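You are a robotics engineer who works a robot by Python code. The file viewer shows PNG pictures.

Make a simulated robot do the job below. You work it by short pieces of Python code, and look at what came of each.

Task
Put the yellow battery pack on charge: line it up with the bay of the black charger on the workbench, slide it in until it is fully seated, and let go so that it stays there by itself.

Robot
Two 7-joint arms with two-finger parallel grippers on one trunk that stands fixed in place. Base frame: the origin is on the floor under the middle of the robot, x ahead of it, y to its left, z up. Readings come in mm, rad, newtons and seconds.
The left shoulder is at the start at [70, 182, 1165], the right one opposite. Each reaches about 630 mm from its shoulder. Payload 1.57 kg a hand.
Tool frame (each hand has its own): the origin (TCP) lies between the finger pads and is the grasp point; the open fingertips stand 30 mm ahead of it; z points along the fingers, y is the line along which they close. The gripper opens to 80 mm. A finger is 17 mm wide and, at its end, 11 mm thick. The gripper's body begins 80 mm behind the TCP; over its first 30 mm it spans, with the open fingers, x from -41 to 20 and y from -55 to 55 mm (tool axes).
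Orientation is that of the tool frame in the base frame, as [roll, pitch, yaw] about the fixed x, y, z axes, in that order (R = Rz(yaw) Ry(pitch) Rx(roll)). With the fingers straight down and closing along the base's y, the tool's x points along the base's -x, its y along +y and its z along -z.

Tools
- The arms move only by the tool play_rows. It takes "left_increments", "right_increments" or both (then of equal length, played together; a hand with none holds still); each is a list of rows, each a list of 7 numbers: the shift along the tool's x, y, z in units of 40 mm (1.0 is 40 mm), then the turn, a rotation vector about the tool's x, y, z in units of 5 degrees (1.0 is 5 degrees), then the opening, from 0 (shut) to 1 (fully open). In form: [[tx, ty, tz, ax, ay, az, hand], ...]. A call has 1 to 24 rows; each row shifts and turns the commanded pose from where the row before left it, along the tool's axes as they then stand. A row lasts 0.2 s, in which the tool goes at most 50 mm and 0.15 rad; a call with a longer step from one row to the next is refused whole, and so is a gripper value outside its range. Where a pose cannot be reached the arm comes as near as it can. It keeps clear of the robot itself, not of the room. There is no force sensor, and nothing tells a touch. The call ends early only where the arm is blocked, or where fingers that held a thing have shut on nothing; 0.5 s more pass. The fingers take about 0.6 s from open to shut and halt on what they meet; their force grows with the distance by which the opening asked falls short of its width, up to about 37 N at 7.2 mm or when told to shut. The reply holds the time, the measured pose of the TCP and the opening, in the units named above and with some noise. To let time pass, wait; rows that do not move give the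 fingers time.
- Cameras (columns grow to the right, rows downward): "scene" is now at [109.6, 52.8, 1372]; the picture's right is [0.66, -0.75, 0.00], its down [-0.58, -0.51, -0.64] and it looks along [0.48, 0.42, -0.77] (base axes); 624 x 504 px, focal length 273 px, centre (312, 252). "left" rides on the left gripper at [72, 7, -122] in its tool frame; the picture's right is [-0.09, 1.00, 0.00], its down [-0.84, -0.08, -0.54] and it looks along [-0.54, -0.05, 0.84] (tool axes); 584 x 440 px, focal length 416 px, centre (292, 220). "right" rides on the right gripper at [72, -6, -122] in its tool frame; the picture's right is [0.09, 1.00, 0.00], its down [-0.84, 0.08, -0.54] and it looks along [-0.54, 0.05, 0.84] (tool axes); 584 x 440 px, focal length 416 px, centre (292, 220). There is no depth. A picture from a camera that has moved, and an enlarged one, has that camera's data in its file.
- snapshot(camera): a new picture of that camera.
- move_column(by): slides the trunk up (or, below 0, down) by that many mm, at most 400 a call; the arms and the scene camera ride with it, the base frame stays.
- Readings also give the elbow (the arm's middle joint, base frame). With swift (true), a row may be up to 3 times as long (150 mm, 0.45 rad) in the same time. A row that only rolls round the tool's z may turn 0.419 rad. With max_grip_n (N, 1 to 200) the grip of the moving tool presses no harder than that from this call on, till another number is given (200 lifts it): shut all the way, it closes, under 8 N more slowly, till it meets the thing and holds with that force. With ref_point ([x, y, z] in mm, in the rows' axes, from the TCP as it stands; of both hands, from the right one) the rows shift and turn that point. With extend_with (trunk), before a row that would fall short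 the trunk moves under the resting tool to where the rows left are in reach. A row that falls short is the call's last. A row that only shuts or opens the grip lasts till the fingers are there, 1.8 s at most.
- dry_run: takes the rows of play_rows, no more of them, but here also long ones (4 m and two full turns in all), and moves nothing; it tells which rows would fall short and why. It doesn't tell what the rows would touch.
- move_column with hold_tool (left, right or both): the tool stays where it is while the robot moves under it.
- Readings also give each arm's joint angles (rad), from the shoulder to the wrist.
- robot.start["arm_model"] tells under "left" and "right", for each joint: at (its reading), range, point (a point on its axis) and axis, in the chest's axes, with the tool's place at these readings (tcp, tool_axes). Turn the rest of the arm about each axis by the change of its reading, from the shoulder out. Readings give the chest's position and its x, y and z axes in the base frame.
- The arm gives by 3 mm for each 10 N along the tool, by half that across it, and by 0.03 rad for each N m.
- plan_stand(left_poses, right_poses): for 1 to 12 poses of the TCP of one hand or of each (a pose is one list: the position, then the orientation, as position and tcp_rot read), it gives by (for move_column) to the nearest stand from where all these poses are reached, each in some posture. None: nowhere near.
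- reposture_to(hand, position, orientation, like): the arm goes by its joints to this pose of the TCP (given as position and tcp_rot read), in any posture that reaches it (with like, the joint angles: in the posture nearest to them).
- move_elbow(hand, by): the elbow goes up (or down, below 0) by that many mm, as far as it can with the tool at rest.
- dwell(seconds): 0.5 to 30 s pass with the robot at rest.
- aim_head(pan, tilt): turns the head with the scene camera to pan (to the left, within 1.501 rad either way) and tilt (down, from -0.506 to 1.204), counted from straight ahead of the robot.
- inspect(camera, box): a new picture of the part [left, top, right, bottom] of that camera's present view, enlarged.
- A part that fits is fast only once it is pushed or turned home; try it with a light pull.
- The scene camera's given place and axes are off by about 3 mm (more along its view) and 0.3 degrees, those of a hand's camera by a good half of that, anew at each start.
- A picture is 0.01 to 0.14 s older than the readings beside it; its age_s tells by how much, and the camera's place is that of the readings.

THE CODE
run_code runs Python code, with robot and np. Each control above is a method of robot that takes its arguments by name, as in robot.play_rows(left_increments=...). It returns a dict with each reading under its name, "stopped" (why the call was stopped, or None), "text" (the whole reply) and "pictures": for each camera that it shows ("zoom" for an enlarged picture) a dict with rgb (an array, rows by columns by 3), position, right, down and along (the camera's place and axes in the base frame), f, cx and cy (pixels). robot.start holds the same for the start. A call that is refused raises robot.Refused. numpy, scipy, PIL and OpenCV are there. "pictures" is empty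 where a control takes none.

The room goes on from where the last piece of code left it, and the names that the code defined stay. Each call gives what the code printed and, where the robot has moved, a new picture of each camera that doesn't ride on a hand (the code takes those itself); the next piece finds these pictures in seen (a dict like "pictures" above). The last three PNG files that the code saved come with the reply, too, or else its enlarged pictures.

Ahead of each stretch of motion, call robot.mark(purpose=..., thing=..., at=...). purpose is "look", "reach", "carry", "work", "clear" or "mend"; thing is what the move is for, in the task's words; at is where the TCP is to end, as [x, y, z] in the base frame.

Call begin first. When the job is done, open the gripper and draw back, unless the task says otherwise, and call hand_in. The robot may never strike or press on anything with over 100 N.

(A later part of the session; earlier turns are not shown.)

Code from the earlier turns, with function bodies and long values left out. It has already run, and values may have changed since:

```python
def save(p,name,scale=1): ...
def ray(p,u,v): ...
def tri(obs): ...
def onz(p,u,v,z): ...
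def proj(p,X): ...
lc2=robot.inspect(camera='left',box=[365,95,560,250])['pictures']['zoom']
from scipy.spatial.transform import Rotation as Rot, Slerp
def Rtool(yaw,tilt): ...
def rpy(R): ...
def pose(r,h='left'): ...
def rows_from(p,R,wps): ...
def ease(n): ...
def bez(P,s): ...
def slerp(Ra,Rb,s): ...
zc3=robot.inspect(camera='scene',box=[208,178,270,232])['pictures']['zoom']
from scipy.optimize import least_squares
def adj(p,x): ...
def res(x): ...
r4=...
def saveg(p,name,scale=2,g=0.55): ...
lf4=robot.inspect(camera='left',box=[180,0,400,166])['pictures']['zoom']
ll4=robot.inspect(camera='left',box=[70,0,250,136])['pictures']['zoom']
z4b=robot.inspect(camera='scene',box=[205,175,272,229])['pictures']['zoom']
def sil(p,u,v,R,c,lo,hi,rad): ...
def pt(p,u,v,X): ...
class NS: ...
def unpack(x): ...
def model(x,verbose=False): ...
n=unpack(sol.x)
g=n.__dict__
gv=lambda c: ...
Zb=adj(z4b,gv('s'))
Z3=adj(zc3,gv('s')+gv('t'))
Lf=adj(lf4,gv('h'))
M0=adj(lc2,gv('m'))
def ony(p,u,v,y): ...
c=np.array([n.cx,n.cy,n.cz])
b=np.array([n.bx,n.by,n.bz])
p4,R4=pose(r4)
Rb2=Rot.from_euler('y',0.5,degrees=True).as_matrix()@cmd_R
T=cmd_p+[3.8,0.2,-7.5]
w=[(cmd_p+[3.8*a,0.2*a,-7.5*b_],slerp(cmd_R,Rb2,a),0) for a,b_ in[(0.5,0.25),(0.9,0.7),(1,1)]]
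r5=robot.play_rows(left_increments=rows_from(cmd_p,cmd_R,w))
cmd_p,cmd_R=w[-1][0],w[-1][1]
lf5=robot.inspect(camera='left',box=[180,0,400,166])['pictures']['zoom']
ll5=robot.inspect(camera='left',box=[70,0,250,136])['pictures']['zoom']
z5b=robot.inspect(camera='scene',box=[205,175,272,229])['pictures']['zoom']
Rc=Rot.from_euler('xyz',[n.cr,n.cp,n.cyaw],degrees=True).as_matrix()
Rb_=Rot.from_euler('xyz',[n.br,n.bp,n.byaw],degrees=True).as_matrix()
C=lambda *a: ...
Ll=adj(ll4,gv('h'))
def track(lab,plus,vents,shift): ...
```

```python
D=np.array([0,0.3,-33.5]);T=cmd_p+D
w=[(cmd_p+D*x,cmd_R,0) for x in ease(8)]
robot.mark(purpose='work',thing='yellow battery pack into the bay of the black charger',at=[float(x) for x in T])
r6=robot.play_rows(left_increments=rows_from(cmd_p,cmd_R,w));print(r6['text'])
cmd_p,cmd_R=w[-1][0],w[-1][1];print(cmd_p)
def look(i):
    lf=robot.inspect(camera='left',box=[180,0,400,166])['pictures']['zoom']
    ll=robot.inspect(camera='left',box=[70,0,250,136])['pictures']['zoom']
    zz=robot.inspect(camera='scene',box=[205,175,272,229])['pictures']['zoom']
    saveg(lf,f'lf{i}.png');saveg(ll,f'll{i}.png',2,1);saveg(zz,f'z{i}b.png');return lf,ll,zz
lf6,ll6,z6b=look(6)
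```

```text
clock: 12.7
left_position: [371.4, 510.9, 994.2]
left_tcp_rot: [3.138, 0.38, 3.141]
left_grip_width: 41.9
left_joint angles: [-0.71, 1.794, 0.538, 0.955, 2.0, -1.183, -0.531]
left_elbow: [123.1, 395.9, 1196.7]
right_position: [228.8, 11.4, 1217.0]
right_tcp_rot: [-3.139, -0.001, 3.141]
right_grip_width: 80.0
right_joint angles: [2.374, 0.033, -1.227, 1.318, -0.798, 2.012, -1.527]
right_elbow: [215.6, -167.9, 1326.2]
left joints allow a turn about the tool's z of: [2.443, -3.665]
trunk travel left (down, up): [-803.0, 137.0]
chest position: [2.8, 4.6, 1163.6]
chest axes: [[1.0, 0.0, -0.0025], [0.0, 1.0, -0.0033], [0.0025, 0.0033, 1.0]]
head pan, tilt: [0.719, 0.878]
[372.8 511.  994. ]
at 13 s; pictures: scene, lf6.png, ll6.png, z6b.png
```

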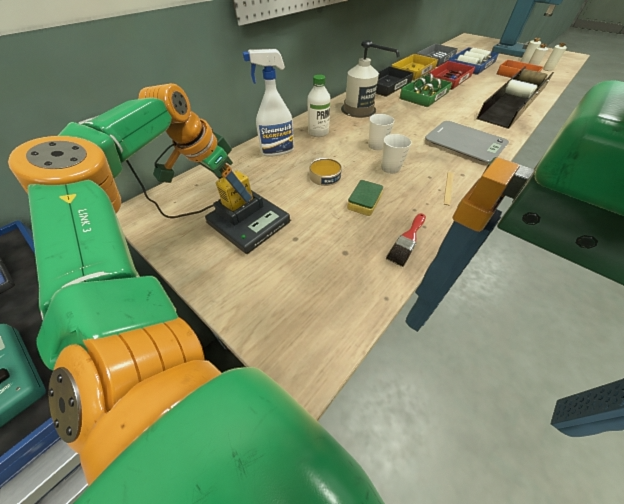

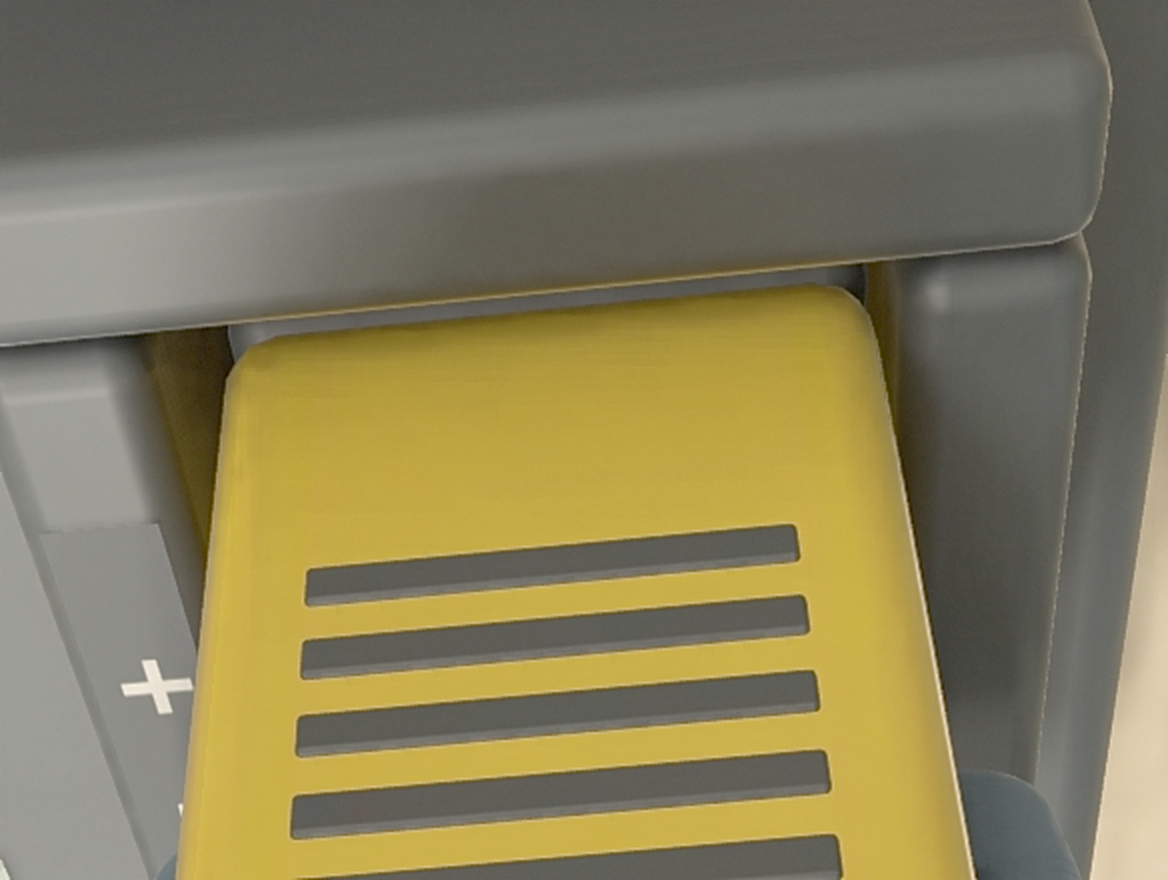

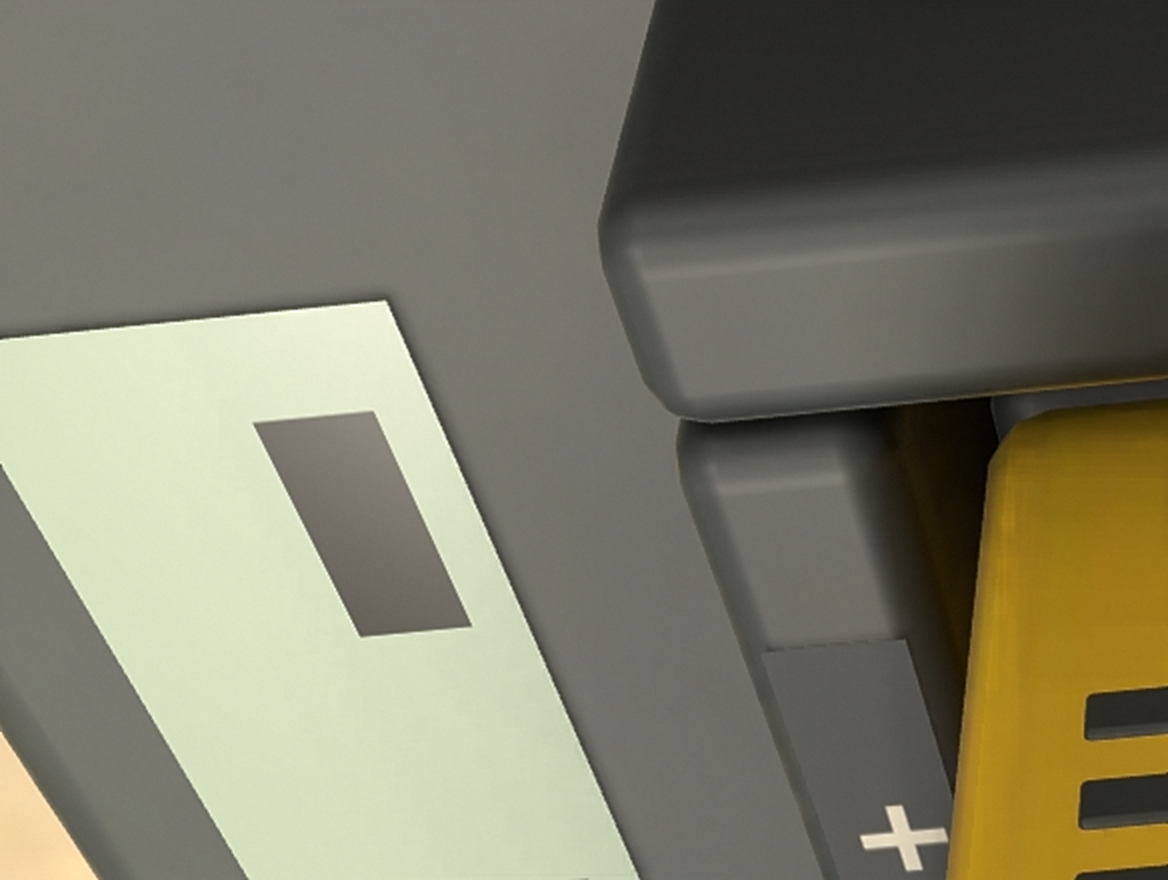

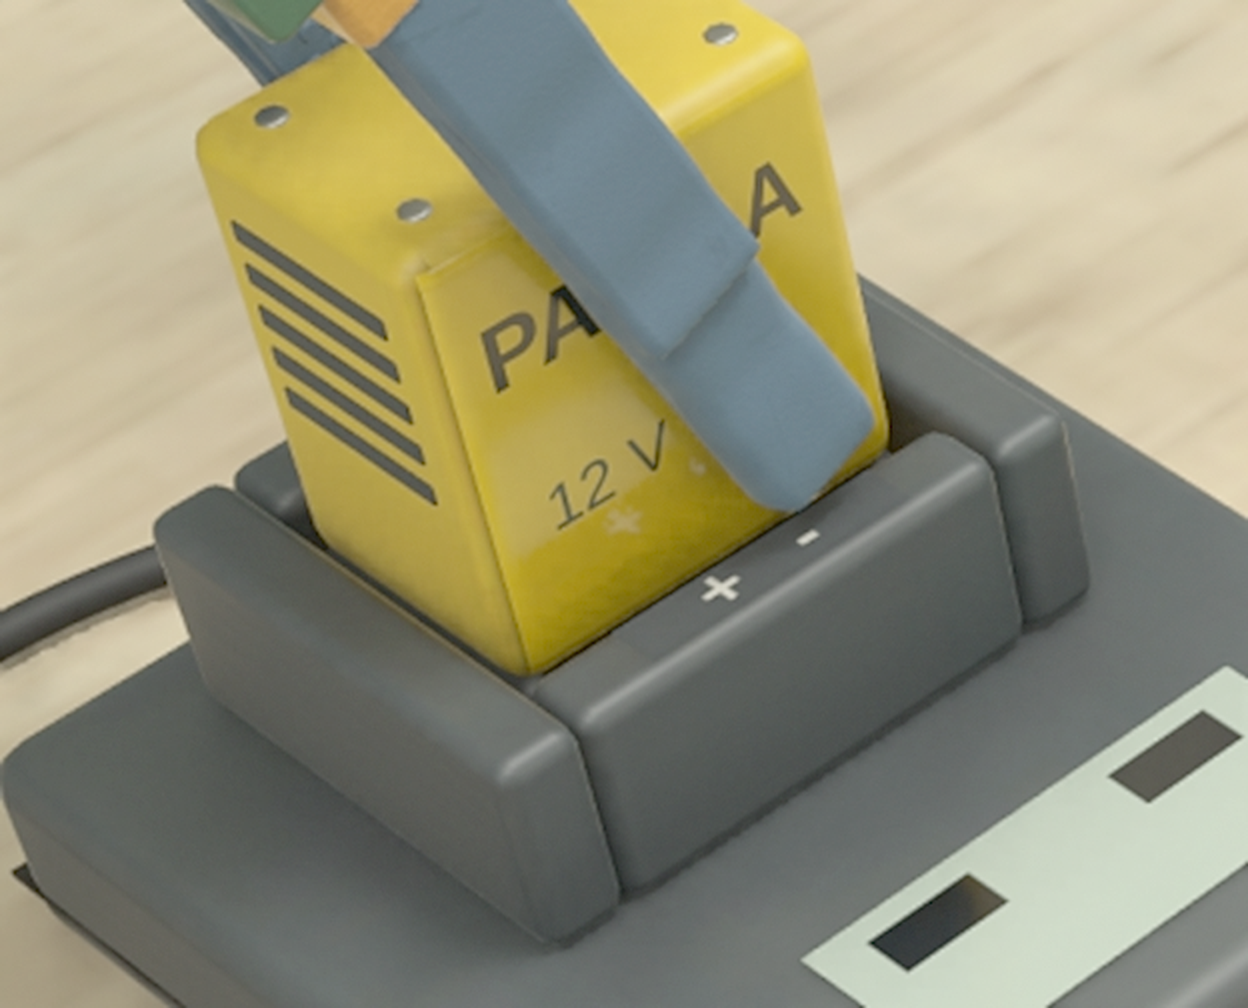

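```python
track([(386,300),None,None,None],(904,838),[(438,507),(289,407)],(0,0))
D=np.array([0,0,-7.]);T=cmd_p+D
w=[(cmd_p+D*x,cmd_R,0) for x in ease(4)]
robot.mark(purpose='work',thing='yellow battery pack, press it fully home in the bay',at=[float(x) for x in T])
r7=robot.play_rows(left_increments=rows_from(cmd_p,cmd_R,w));print(r7['text'])
cmd_p,cmd_R=w[-1][0],w[-1][1];print(cmd_p)
lf7,ll7,z7b=look(7)
z7=robot.inspect(camera='scene',box=[195,165,300,260])['pictures']['zoom'];save(z7,'z7.png',1.5)
```

```text
battery - bay [-0.68  1.4   1.03] angles [0.5  0.02 0.73] 0.09049561537705131
clock: 13.9
left_position: [372.1, 510.6, 994.1]
left_tcp_rot: [-3.14, 0.384, -3.139]
left_grip_width: 41.9
left_joint angles: [-0.77, 1.819, 0.548, 0.915, 2.056, -1.166, -0.56]
left_elbow: [131.7, 392.5, 1198.7]
right_position: [226.8, 10.6, 1216.5]
right_tcp_rot: [-3.139, 0.0, 3.141]
right_grip_width: 80.0
right_joint angles: [2.37, 0.026, -1.23, 1.309, -0.803, 2.012, -1.532]
right_elbow: [216.2, -167.2, 1328.2]
left joints allow a turn about the tool's z of: [2.443, -3.665]
trunk travel left (down, up): [-803.0, 137.0]
chest position: [-0.6, 1.6, 1165.5]
chest axes: [[1.0, 0.0003, 0.0006], [-0.0003, 1.0, -0.0009], [-0.0006, 0.0009, 1.0]]
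head pan, tilt: [0.719, 0.878]
[372.8 511.  987. ]
at 14 s; pictures: scene, ll7.png, z7b.png, z7.png
```

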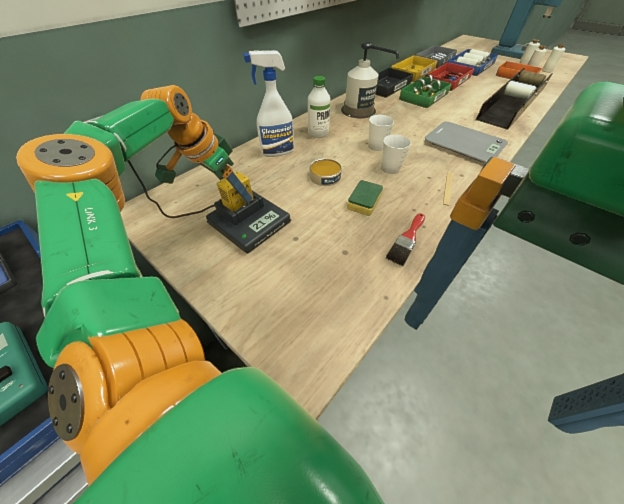

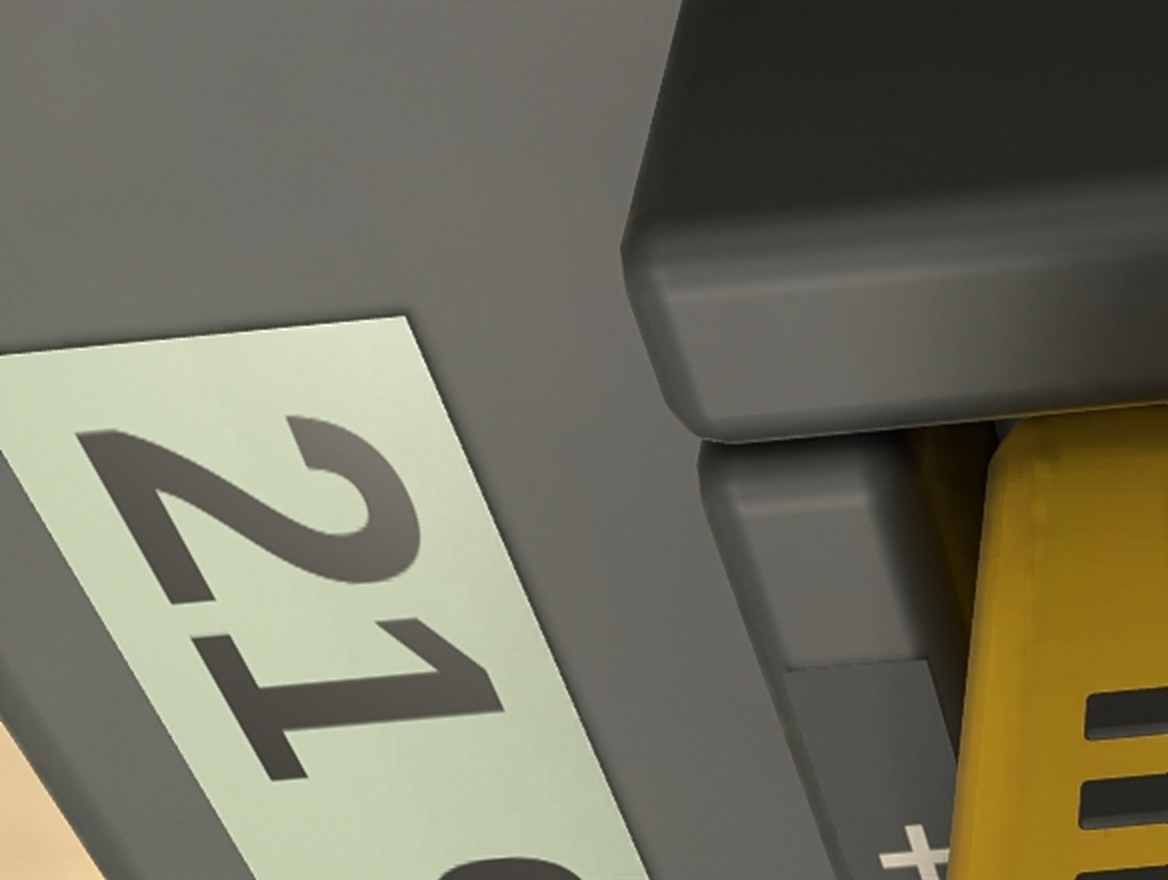

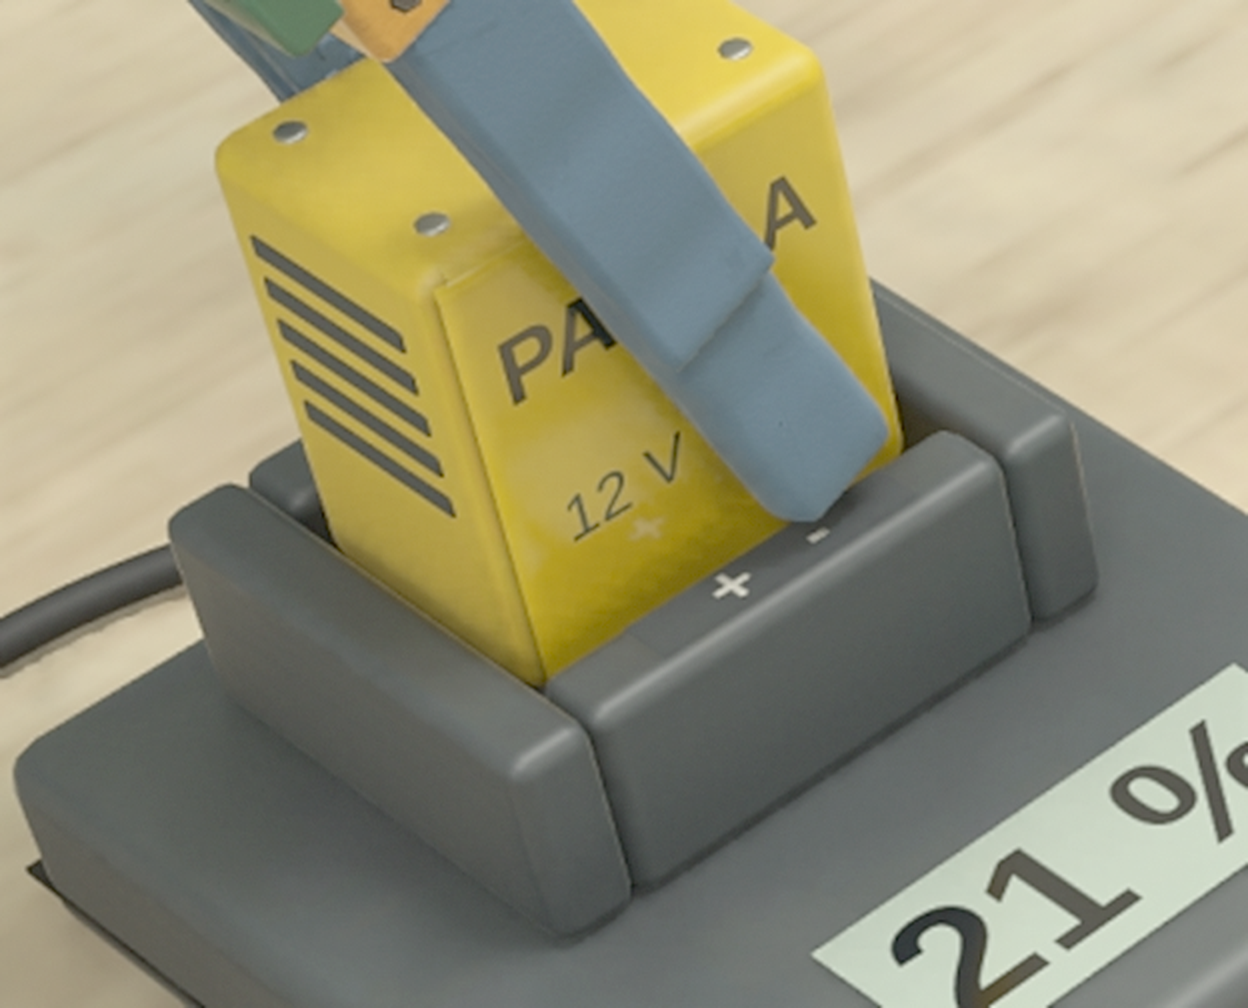

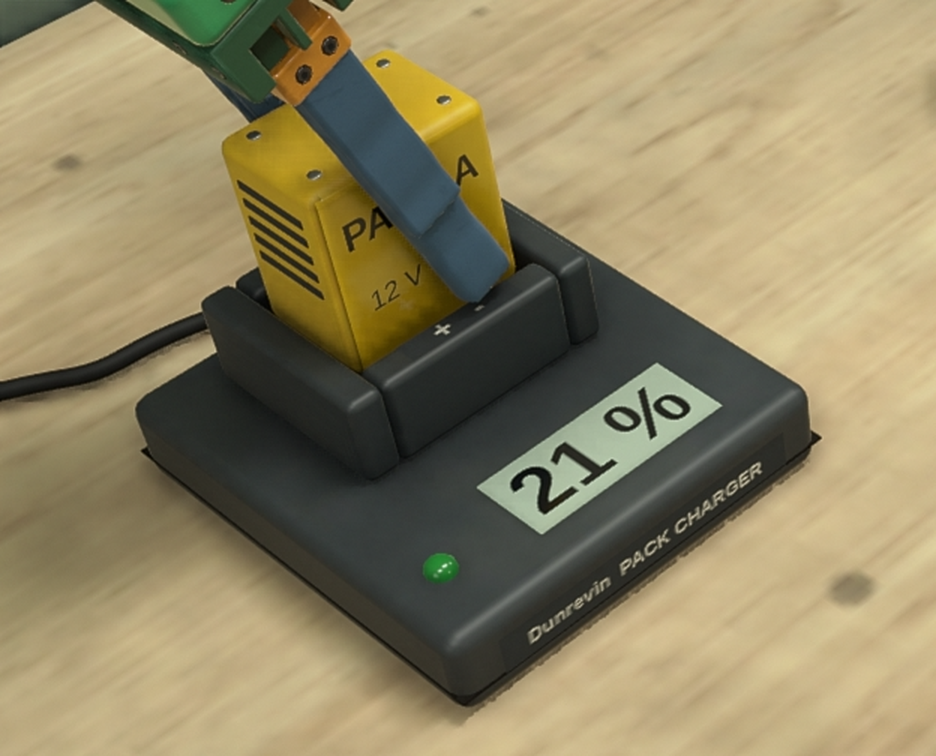

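```python
track([(406,316),None,None,None],(924,857),[(456,519),(308,420)],(13,-2))
D=np.array([0,0,9.]);T=cmd_p+D
w=[(cmd_p+D*x,cmd_R,0) for x in ease(4)]
robot.mark(purpose='work',thing='yellow battery pack, light pull to check that it is seated',at=[float(x) for x in T])
r8=robot.play_rows(left_increments=rows_from(cmd_p,cmd_R,w));print(r8['text'])
cmd_p,cmd_R=w[-1][0],w[-1][1];print(cmd_p)
lf8,ll8,z8b=look(8)
```

```text
battery - bay [-1.01  0.07 -0.37] angles [ 0.19 -0.03  0.57] 0.12000947158497866
clock: 14.9
left_position: [373.3, 511.3, 995.1]
left_tcp_rot: [-3.136, 0.374, -3.138]
left_grip_width: 41.9
left_joint angles: [-0.749, 1.819, 0.545, 0.916, 2.044, -1.187, -0.553]
left_elbow: [125.7, 388.5, 1200.3]
right_position: [228.6, 12.5, 1217.5]
right_tcp_rot: [-3.139, -0.001, 3.141]
right_grip_width: 80.0
right_joint angles: [2.374, 0.033, -1.227, 1.316, -0.798, 2.014, -1.527]
right_elbow: [216.3, -168.7, 1326.0]
left joints allow a turn about the tool's z of: [2.443, -3.665]
trunk travel left (down, up): [-803.0, 137.0]
chest position: [2.6, 4.5, 1164.5]
chest axes: [[1.0, -0.0002, -0.0028], [0.0002, 1.0, -0.0035], [0.0028, 0.0035, 1.0]]
head pan, tilt: [0.719, 0.878]
[372.8 511.  996. ]
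at 15 s; pictures: scene, lf8.png, ll8.png, z8b.png
```

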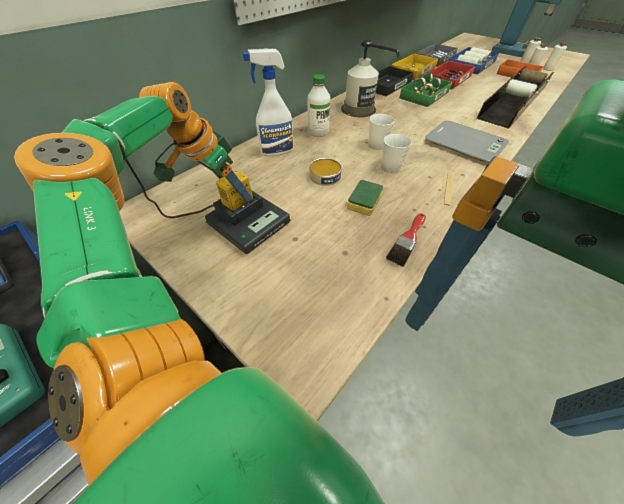

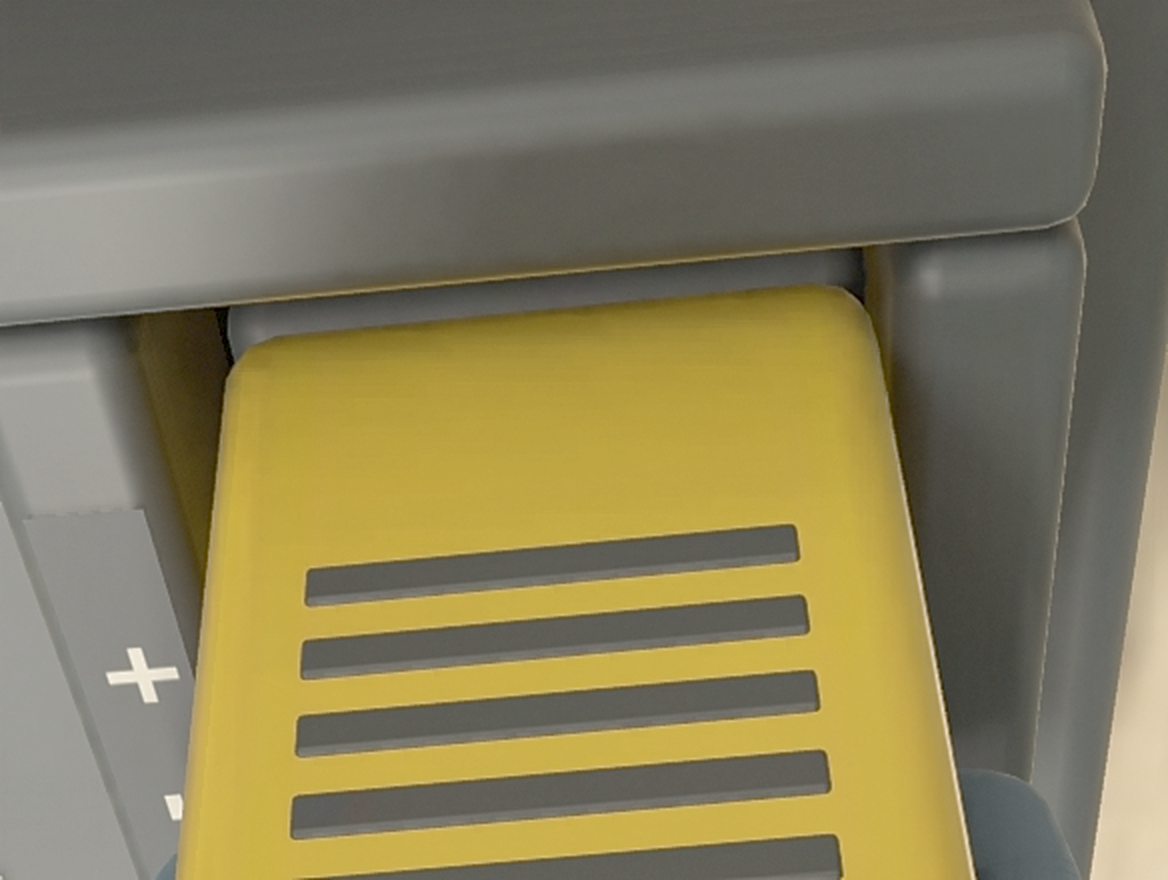

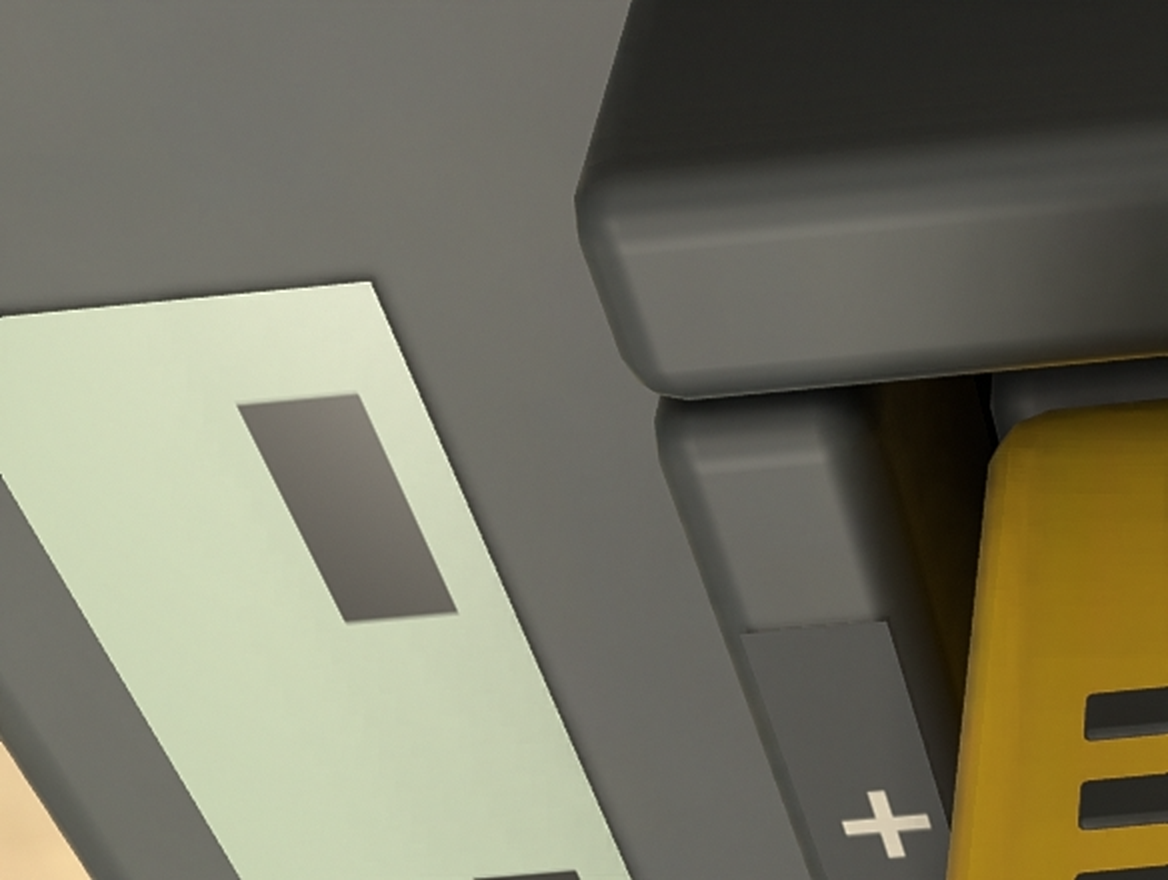

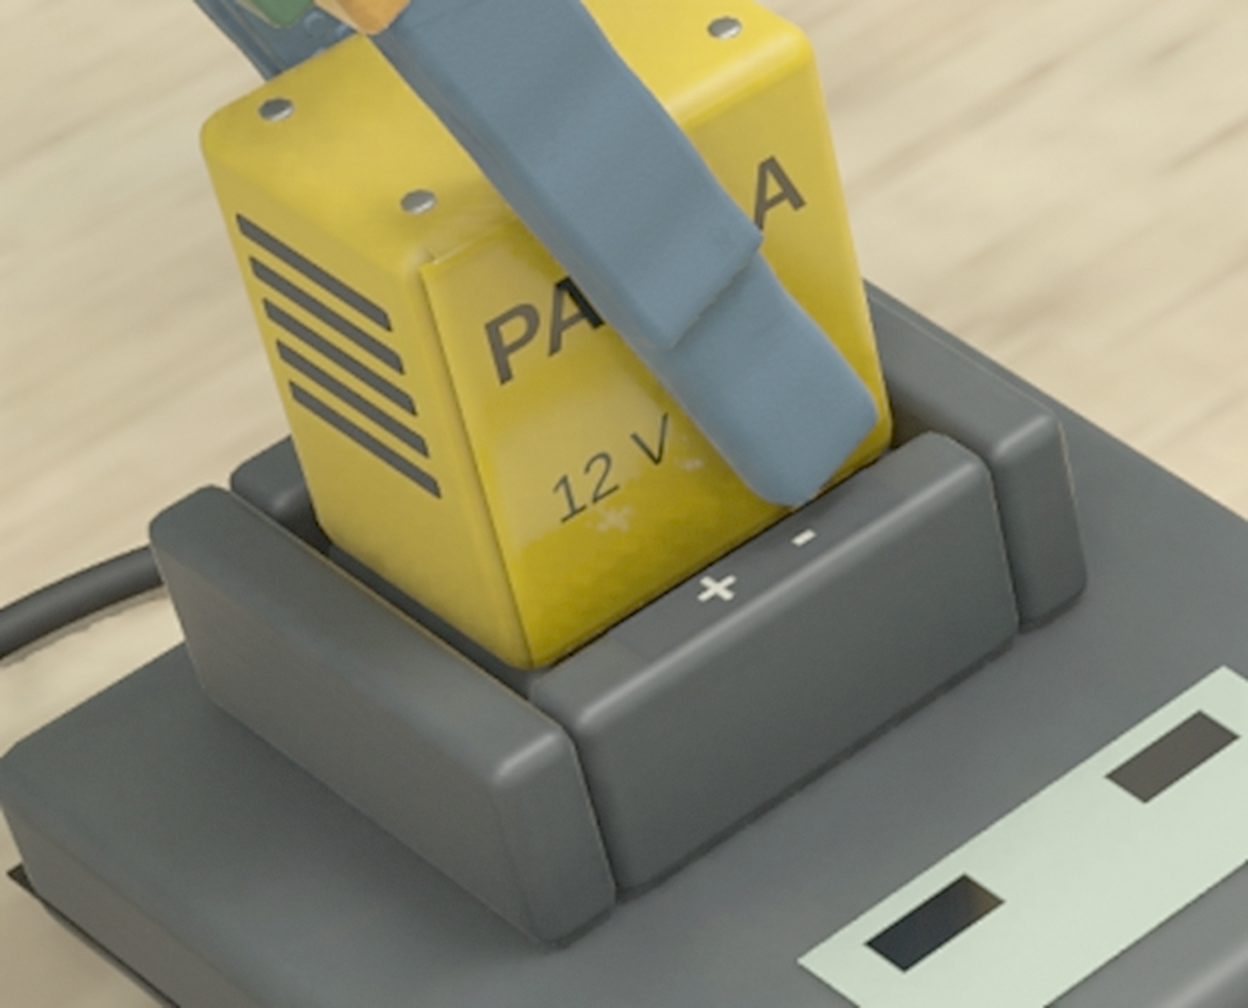

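```python
track([(371,281),None,None,None],(886,824),[(441,499),(293,401)],(-4,1))
for r in (r5,r6,r7,r8): print(r['left_position'],r['chest position'],r['chest axes'][2],r['stopped'])
for p in (z5b,z6b,z7b,z8b): print(p['age_s'])
zt=robot.inspect(camera='scene',box=[228,186,268,218])['pictures']['zoom'];saveg(zt,'zt.png',1.5)
l8=robot.snapshot(camera='left')['pictures']['left'];saveg(l8,'l8.png',2,0.7)
saveg(lf7,'lf7.png')
```

```text
battery - bay [0.52 1.84 0.41] angles [0.01 0.57 0.69] 0.10435483270470058
[372.8, 509.8, 1026.4] [2.8, 4.5, 1163.6] [0.0025, 0.0032, 1.0] None
[371.4, 510.9, 994.2] [2.8, 4.6, 1163.6] [0.0025, 0.0033, 1.0] None
[372.1, 510.6, 994.1] [-0.6, 1.6, 1165.5] [-0.0006, 0.0009, 1.0] None
[373.3, 511.3, 995.1] [2.6, 4.5, 1164.5] [0.0028, 0.0035, 1.0] None
0.068
0.075
0.087
0.066
at 15 s; pictures: zt.png, l8.png, lf7.png
```

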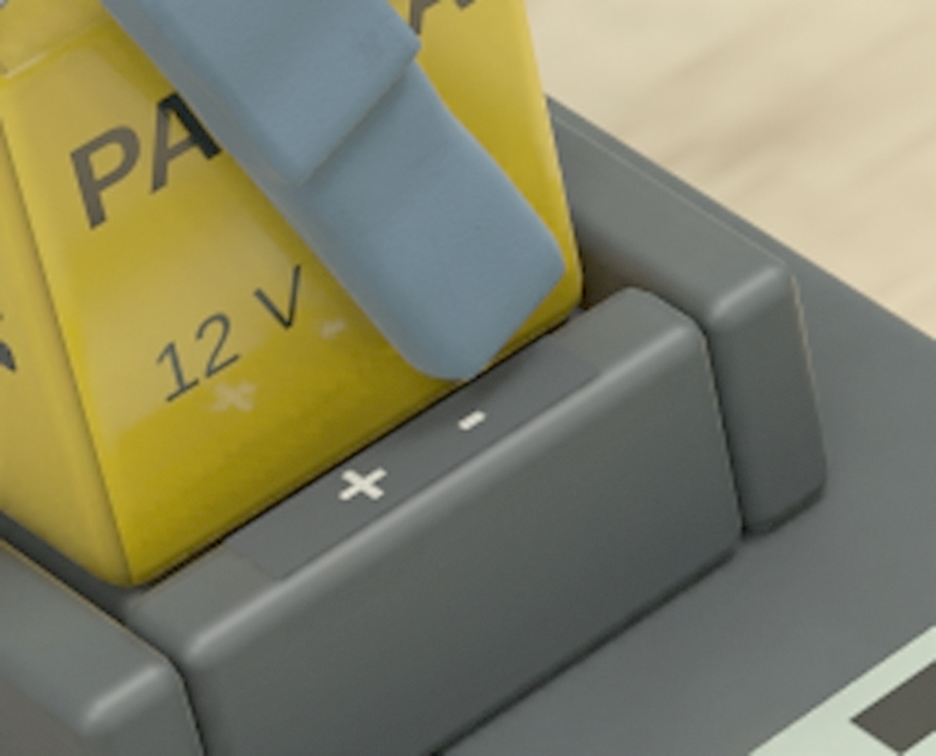

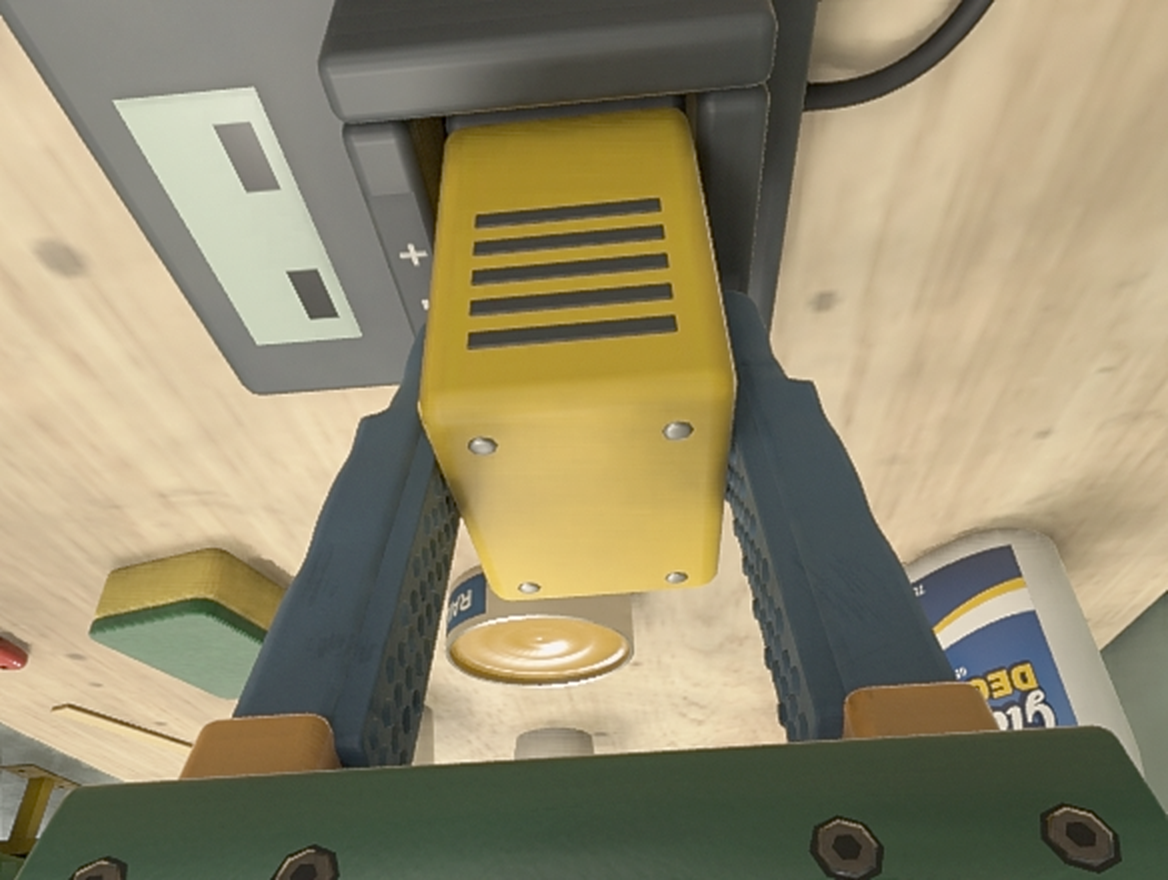

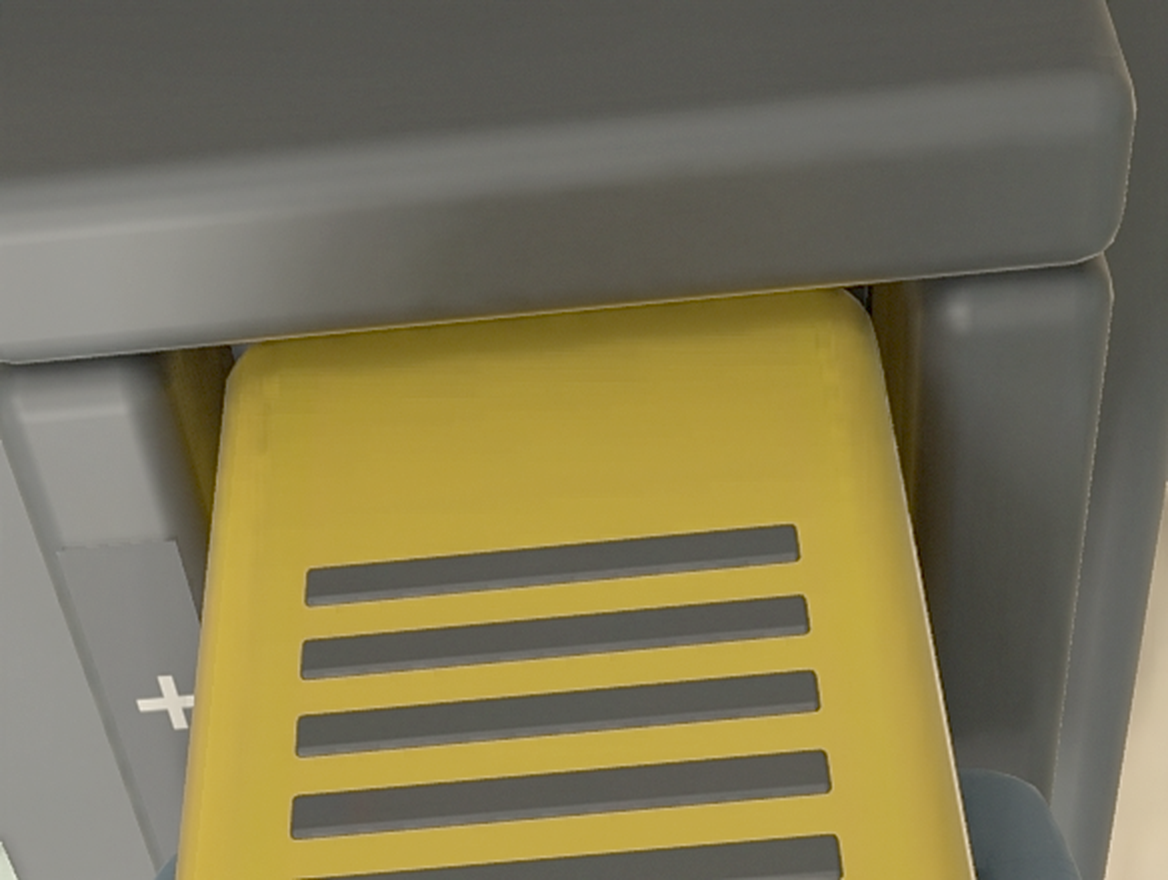

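```python
T=np.array([372.5,510.3,1026]);D=T-cmd_p
w=[(cmd_p+D*x,cmd_R,0) for x in ease(5)]
robot.mark(purpose='mend',thing='yellow battery pack, lift it clear to press it home again',at=[float(x) for x in T])
r9=robot.play_rows(left_increments=rows_from(cmd_p,cmd_R,w));print(r9['text'])
cmd_p,cmd_R=w[-1][0],w[-1][1];print(cmd_p)
lf9,ll9,z9b=look(9)
```

```text
clock: 16.4
left_position: [372.2, 511.5, 1026.2]
left_tcp_rot: [-3.136, 0.374, -3.138]
left_grip_width: 41.9
left_joint angles: [-0.654, 1.848, 0.552, 0.881, 2.011, -1.293, -0.546]
left_elbow: [129.6, 389.0, 1210.4]
right_position: [227.8, 10.4, 1216.9]
right_tcp_rot: [-3.139, -0.001, 3.141]
right_grip_width: 80.0
right_joint angles: [2.374, 0.033, -1.227, 1.316, -0.798, 2.014, -1.527]
right_elbow: [216.3, -168.7, 1326.0]
left joints allow a turn about the tool's z of: [2.443, -3.665]
trunk travel left (down, up): [-803.0, 137.0]
chest position: [2.1, 4.2, 1164.6]
chest axes: [[1.0, 0.0, -0.0024], [0.0, 1.0, -0.0032], [0.0024, 0.0032, 1.0]]
head pan, tilt: [0.719, 0.878]
[ 372.5  510.3 1026. ]
at 16 s; pictures: scene, lf9.png, ll9.png, z9b.png
```

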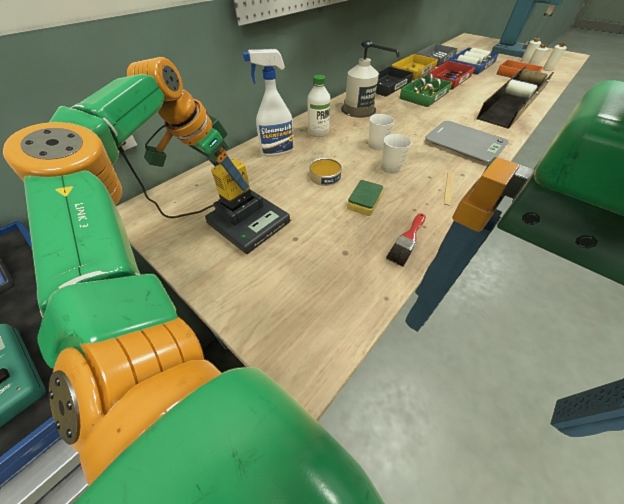

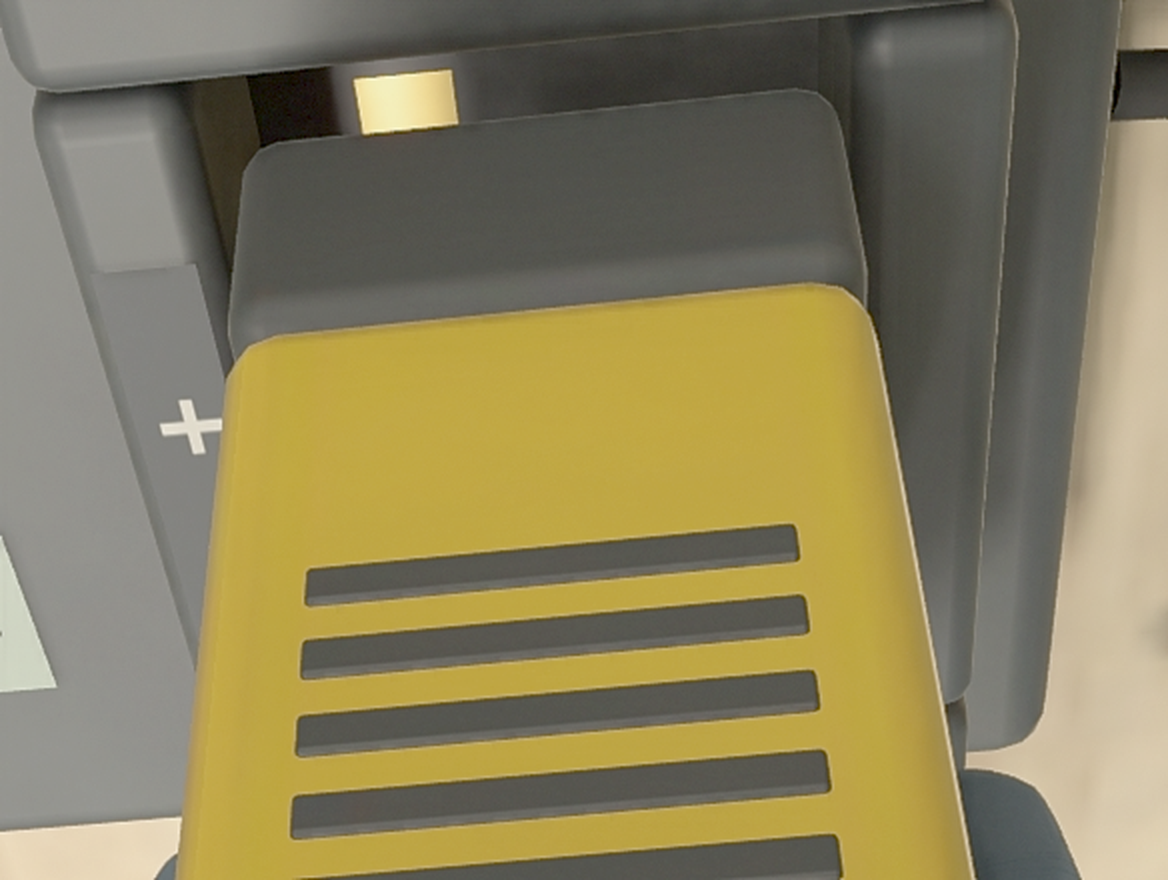

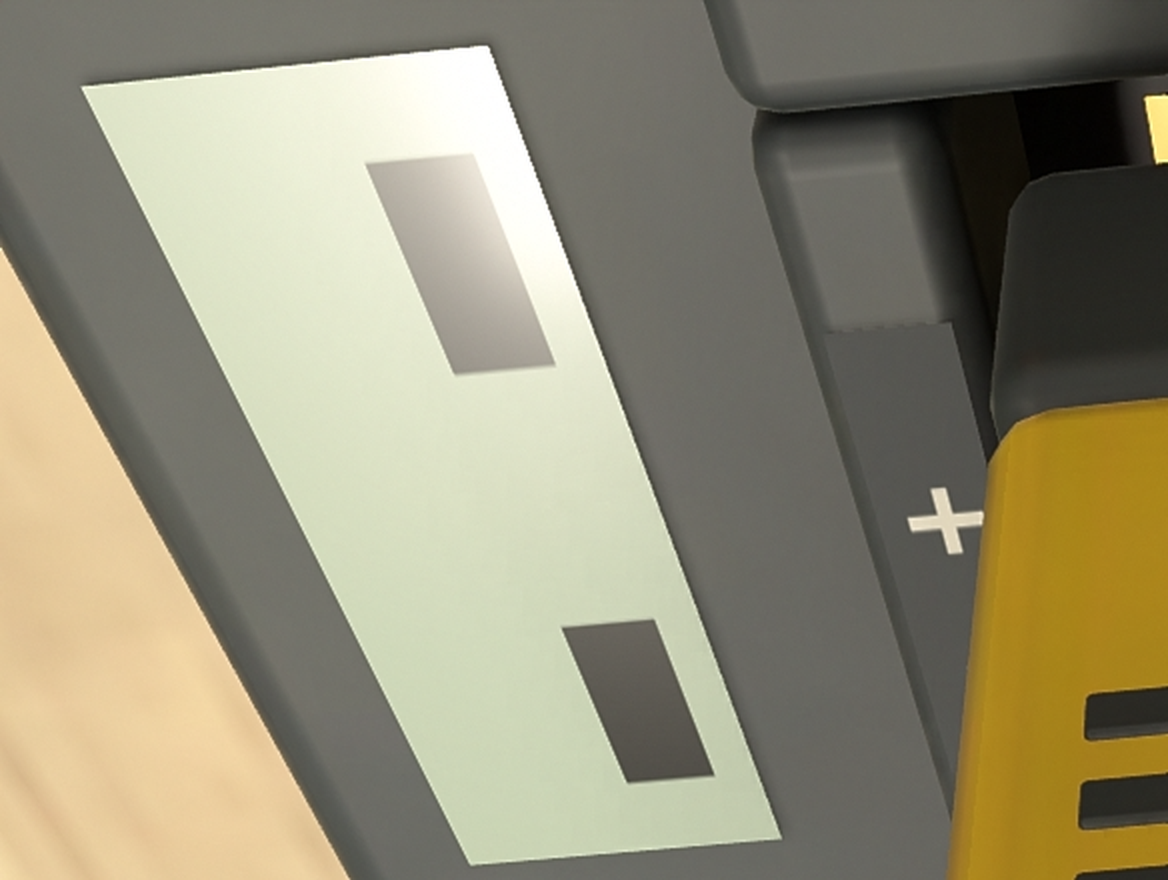

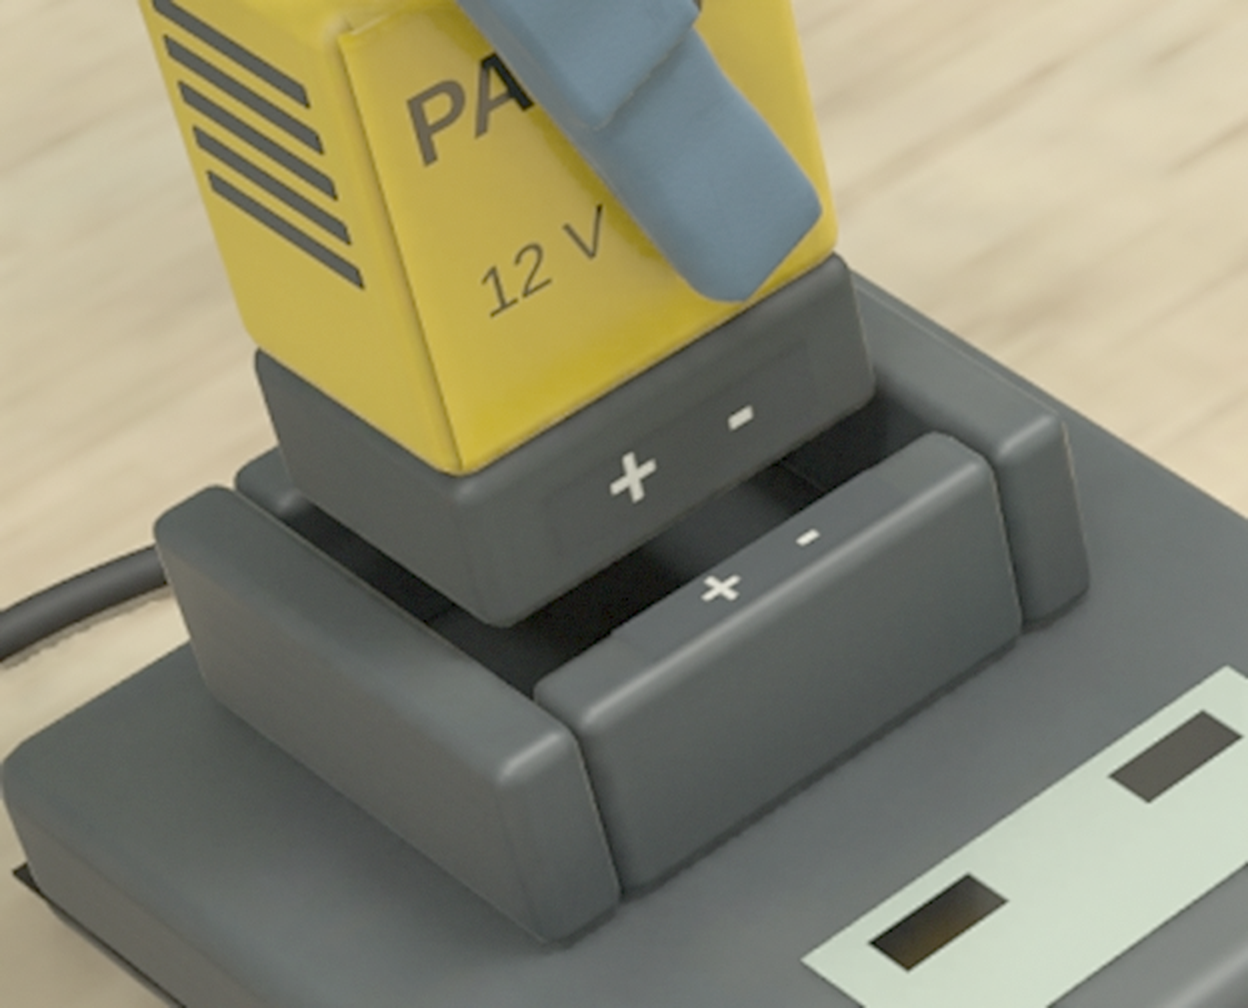

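```python
track([(488,45),(782,838),(471,865),(81,86)],(946,521),[(364,290),(211,189)],(0,0))
```

```text
battery - bay [-1.39  1.14 32.51] angles [-0.09  0.08  0.2 ] 0.10534845317452834
at 16 s; pictures: none, as the robot has not moved
```

```python
xy=cmd_p[:2]+[1.1,-0.9]
robot.mark(purpose='work',thing='yellow battery pack, slide it in and press it fully home',at=[float(xy[0]),float(xy[1]),993.])
w=[(np.array([*xy,z]),cmd_R,0) for z in (1025.2,1022.5,1017,1010,1003,997,992,988,985.2,983.6,983)]
r10=robot.play_rows(left_increments=rows_from(cmd_p,cmd_R,w));print(r10['text'])
cmd_p,cmd_R=w[-1][0],w[-1][1];print(cmd_p)
lf10,ll10,z10b=look(10)
l10=robot.snapshot(camera='left')['pictures']['left'];saveg(l10,'l10.png',2,0.7)
```

```text
clock: 18.8
left_position: [373.8, 507.1, 993.5]
left_tcp_rot: [3.14, 0.382, -3.141]
left_grip_width: 41.9
left_joint angles: [-0.766, 1.819, 0.545, 0.925, 2.054, -1.161, -0.553]
left_elbow: [128.5, 391.0, 1196.1]
right_position: [225.9, 9.5, 1215.7]
right_tcp_rot: [-3.141, -0.001, 3.14]
right_grip_width: 80.0
right_joint angles: [2.37, 0.024, -1.23, 1.307, -0.803, 2.012, -1.532]
right_elbow: [216.3, -165.7, 1324.0]
left joints allow a turn about the tool's z of: [2.443, -3.665]
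trunk travel left (down, up): [-803.0, 137.0]
chest position: [-0.5, -0.9, 1165.2]
chest axes: [[1.0, -0.0001, 0.0002], [0.0001, 1.0, 0.0003], [-0.0002, -0.0003, 1.0]]
head pan, tilt: [0.719, 0.878]
[373.6 509.4 983. ]
at 19 s; pictures: scene, ll10.png, z10b.png, l10.png
```

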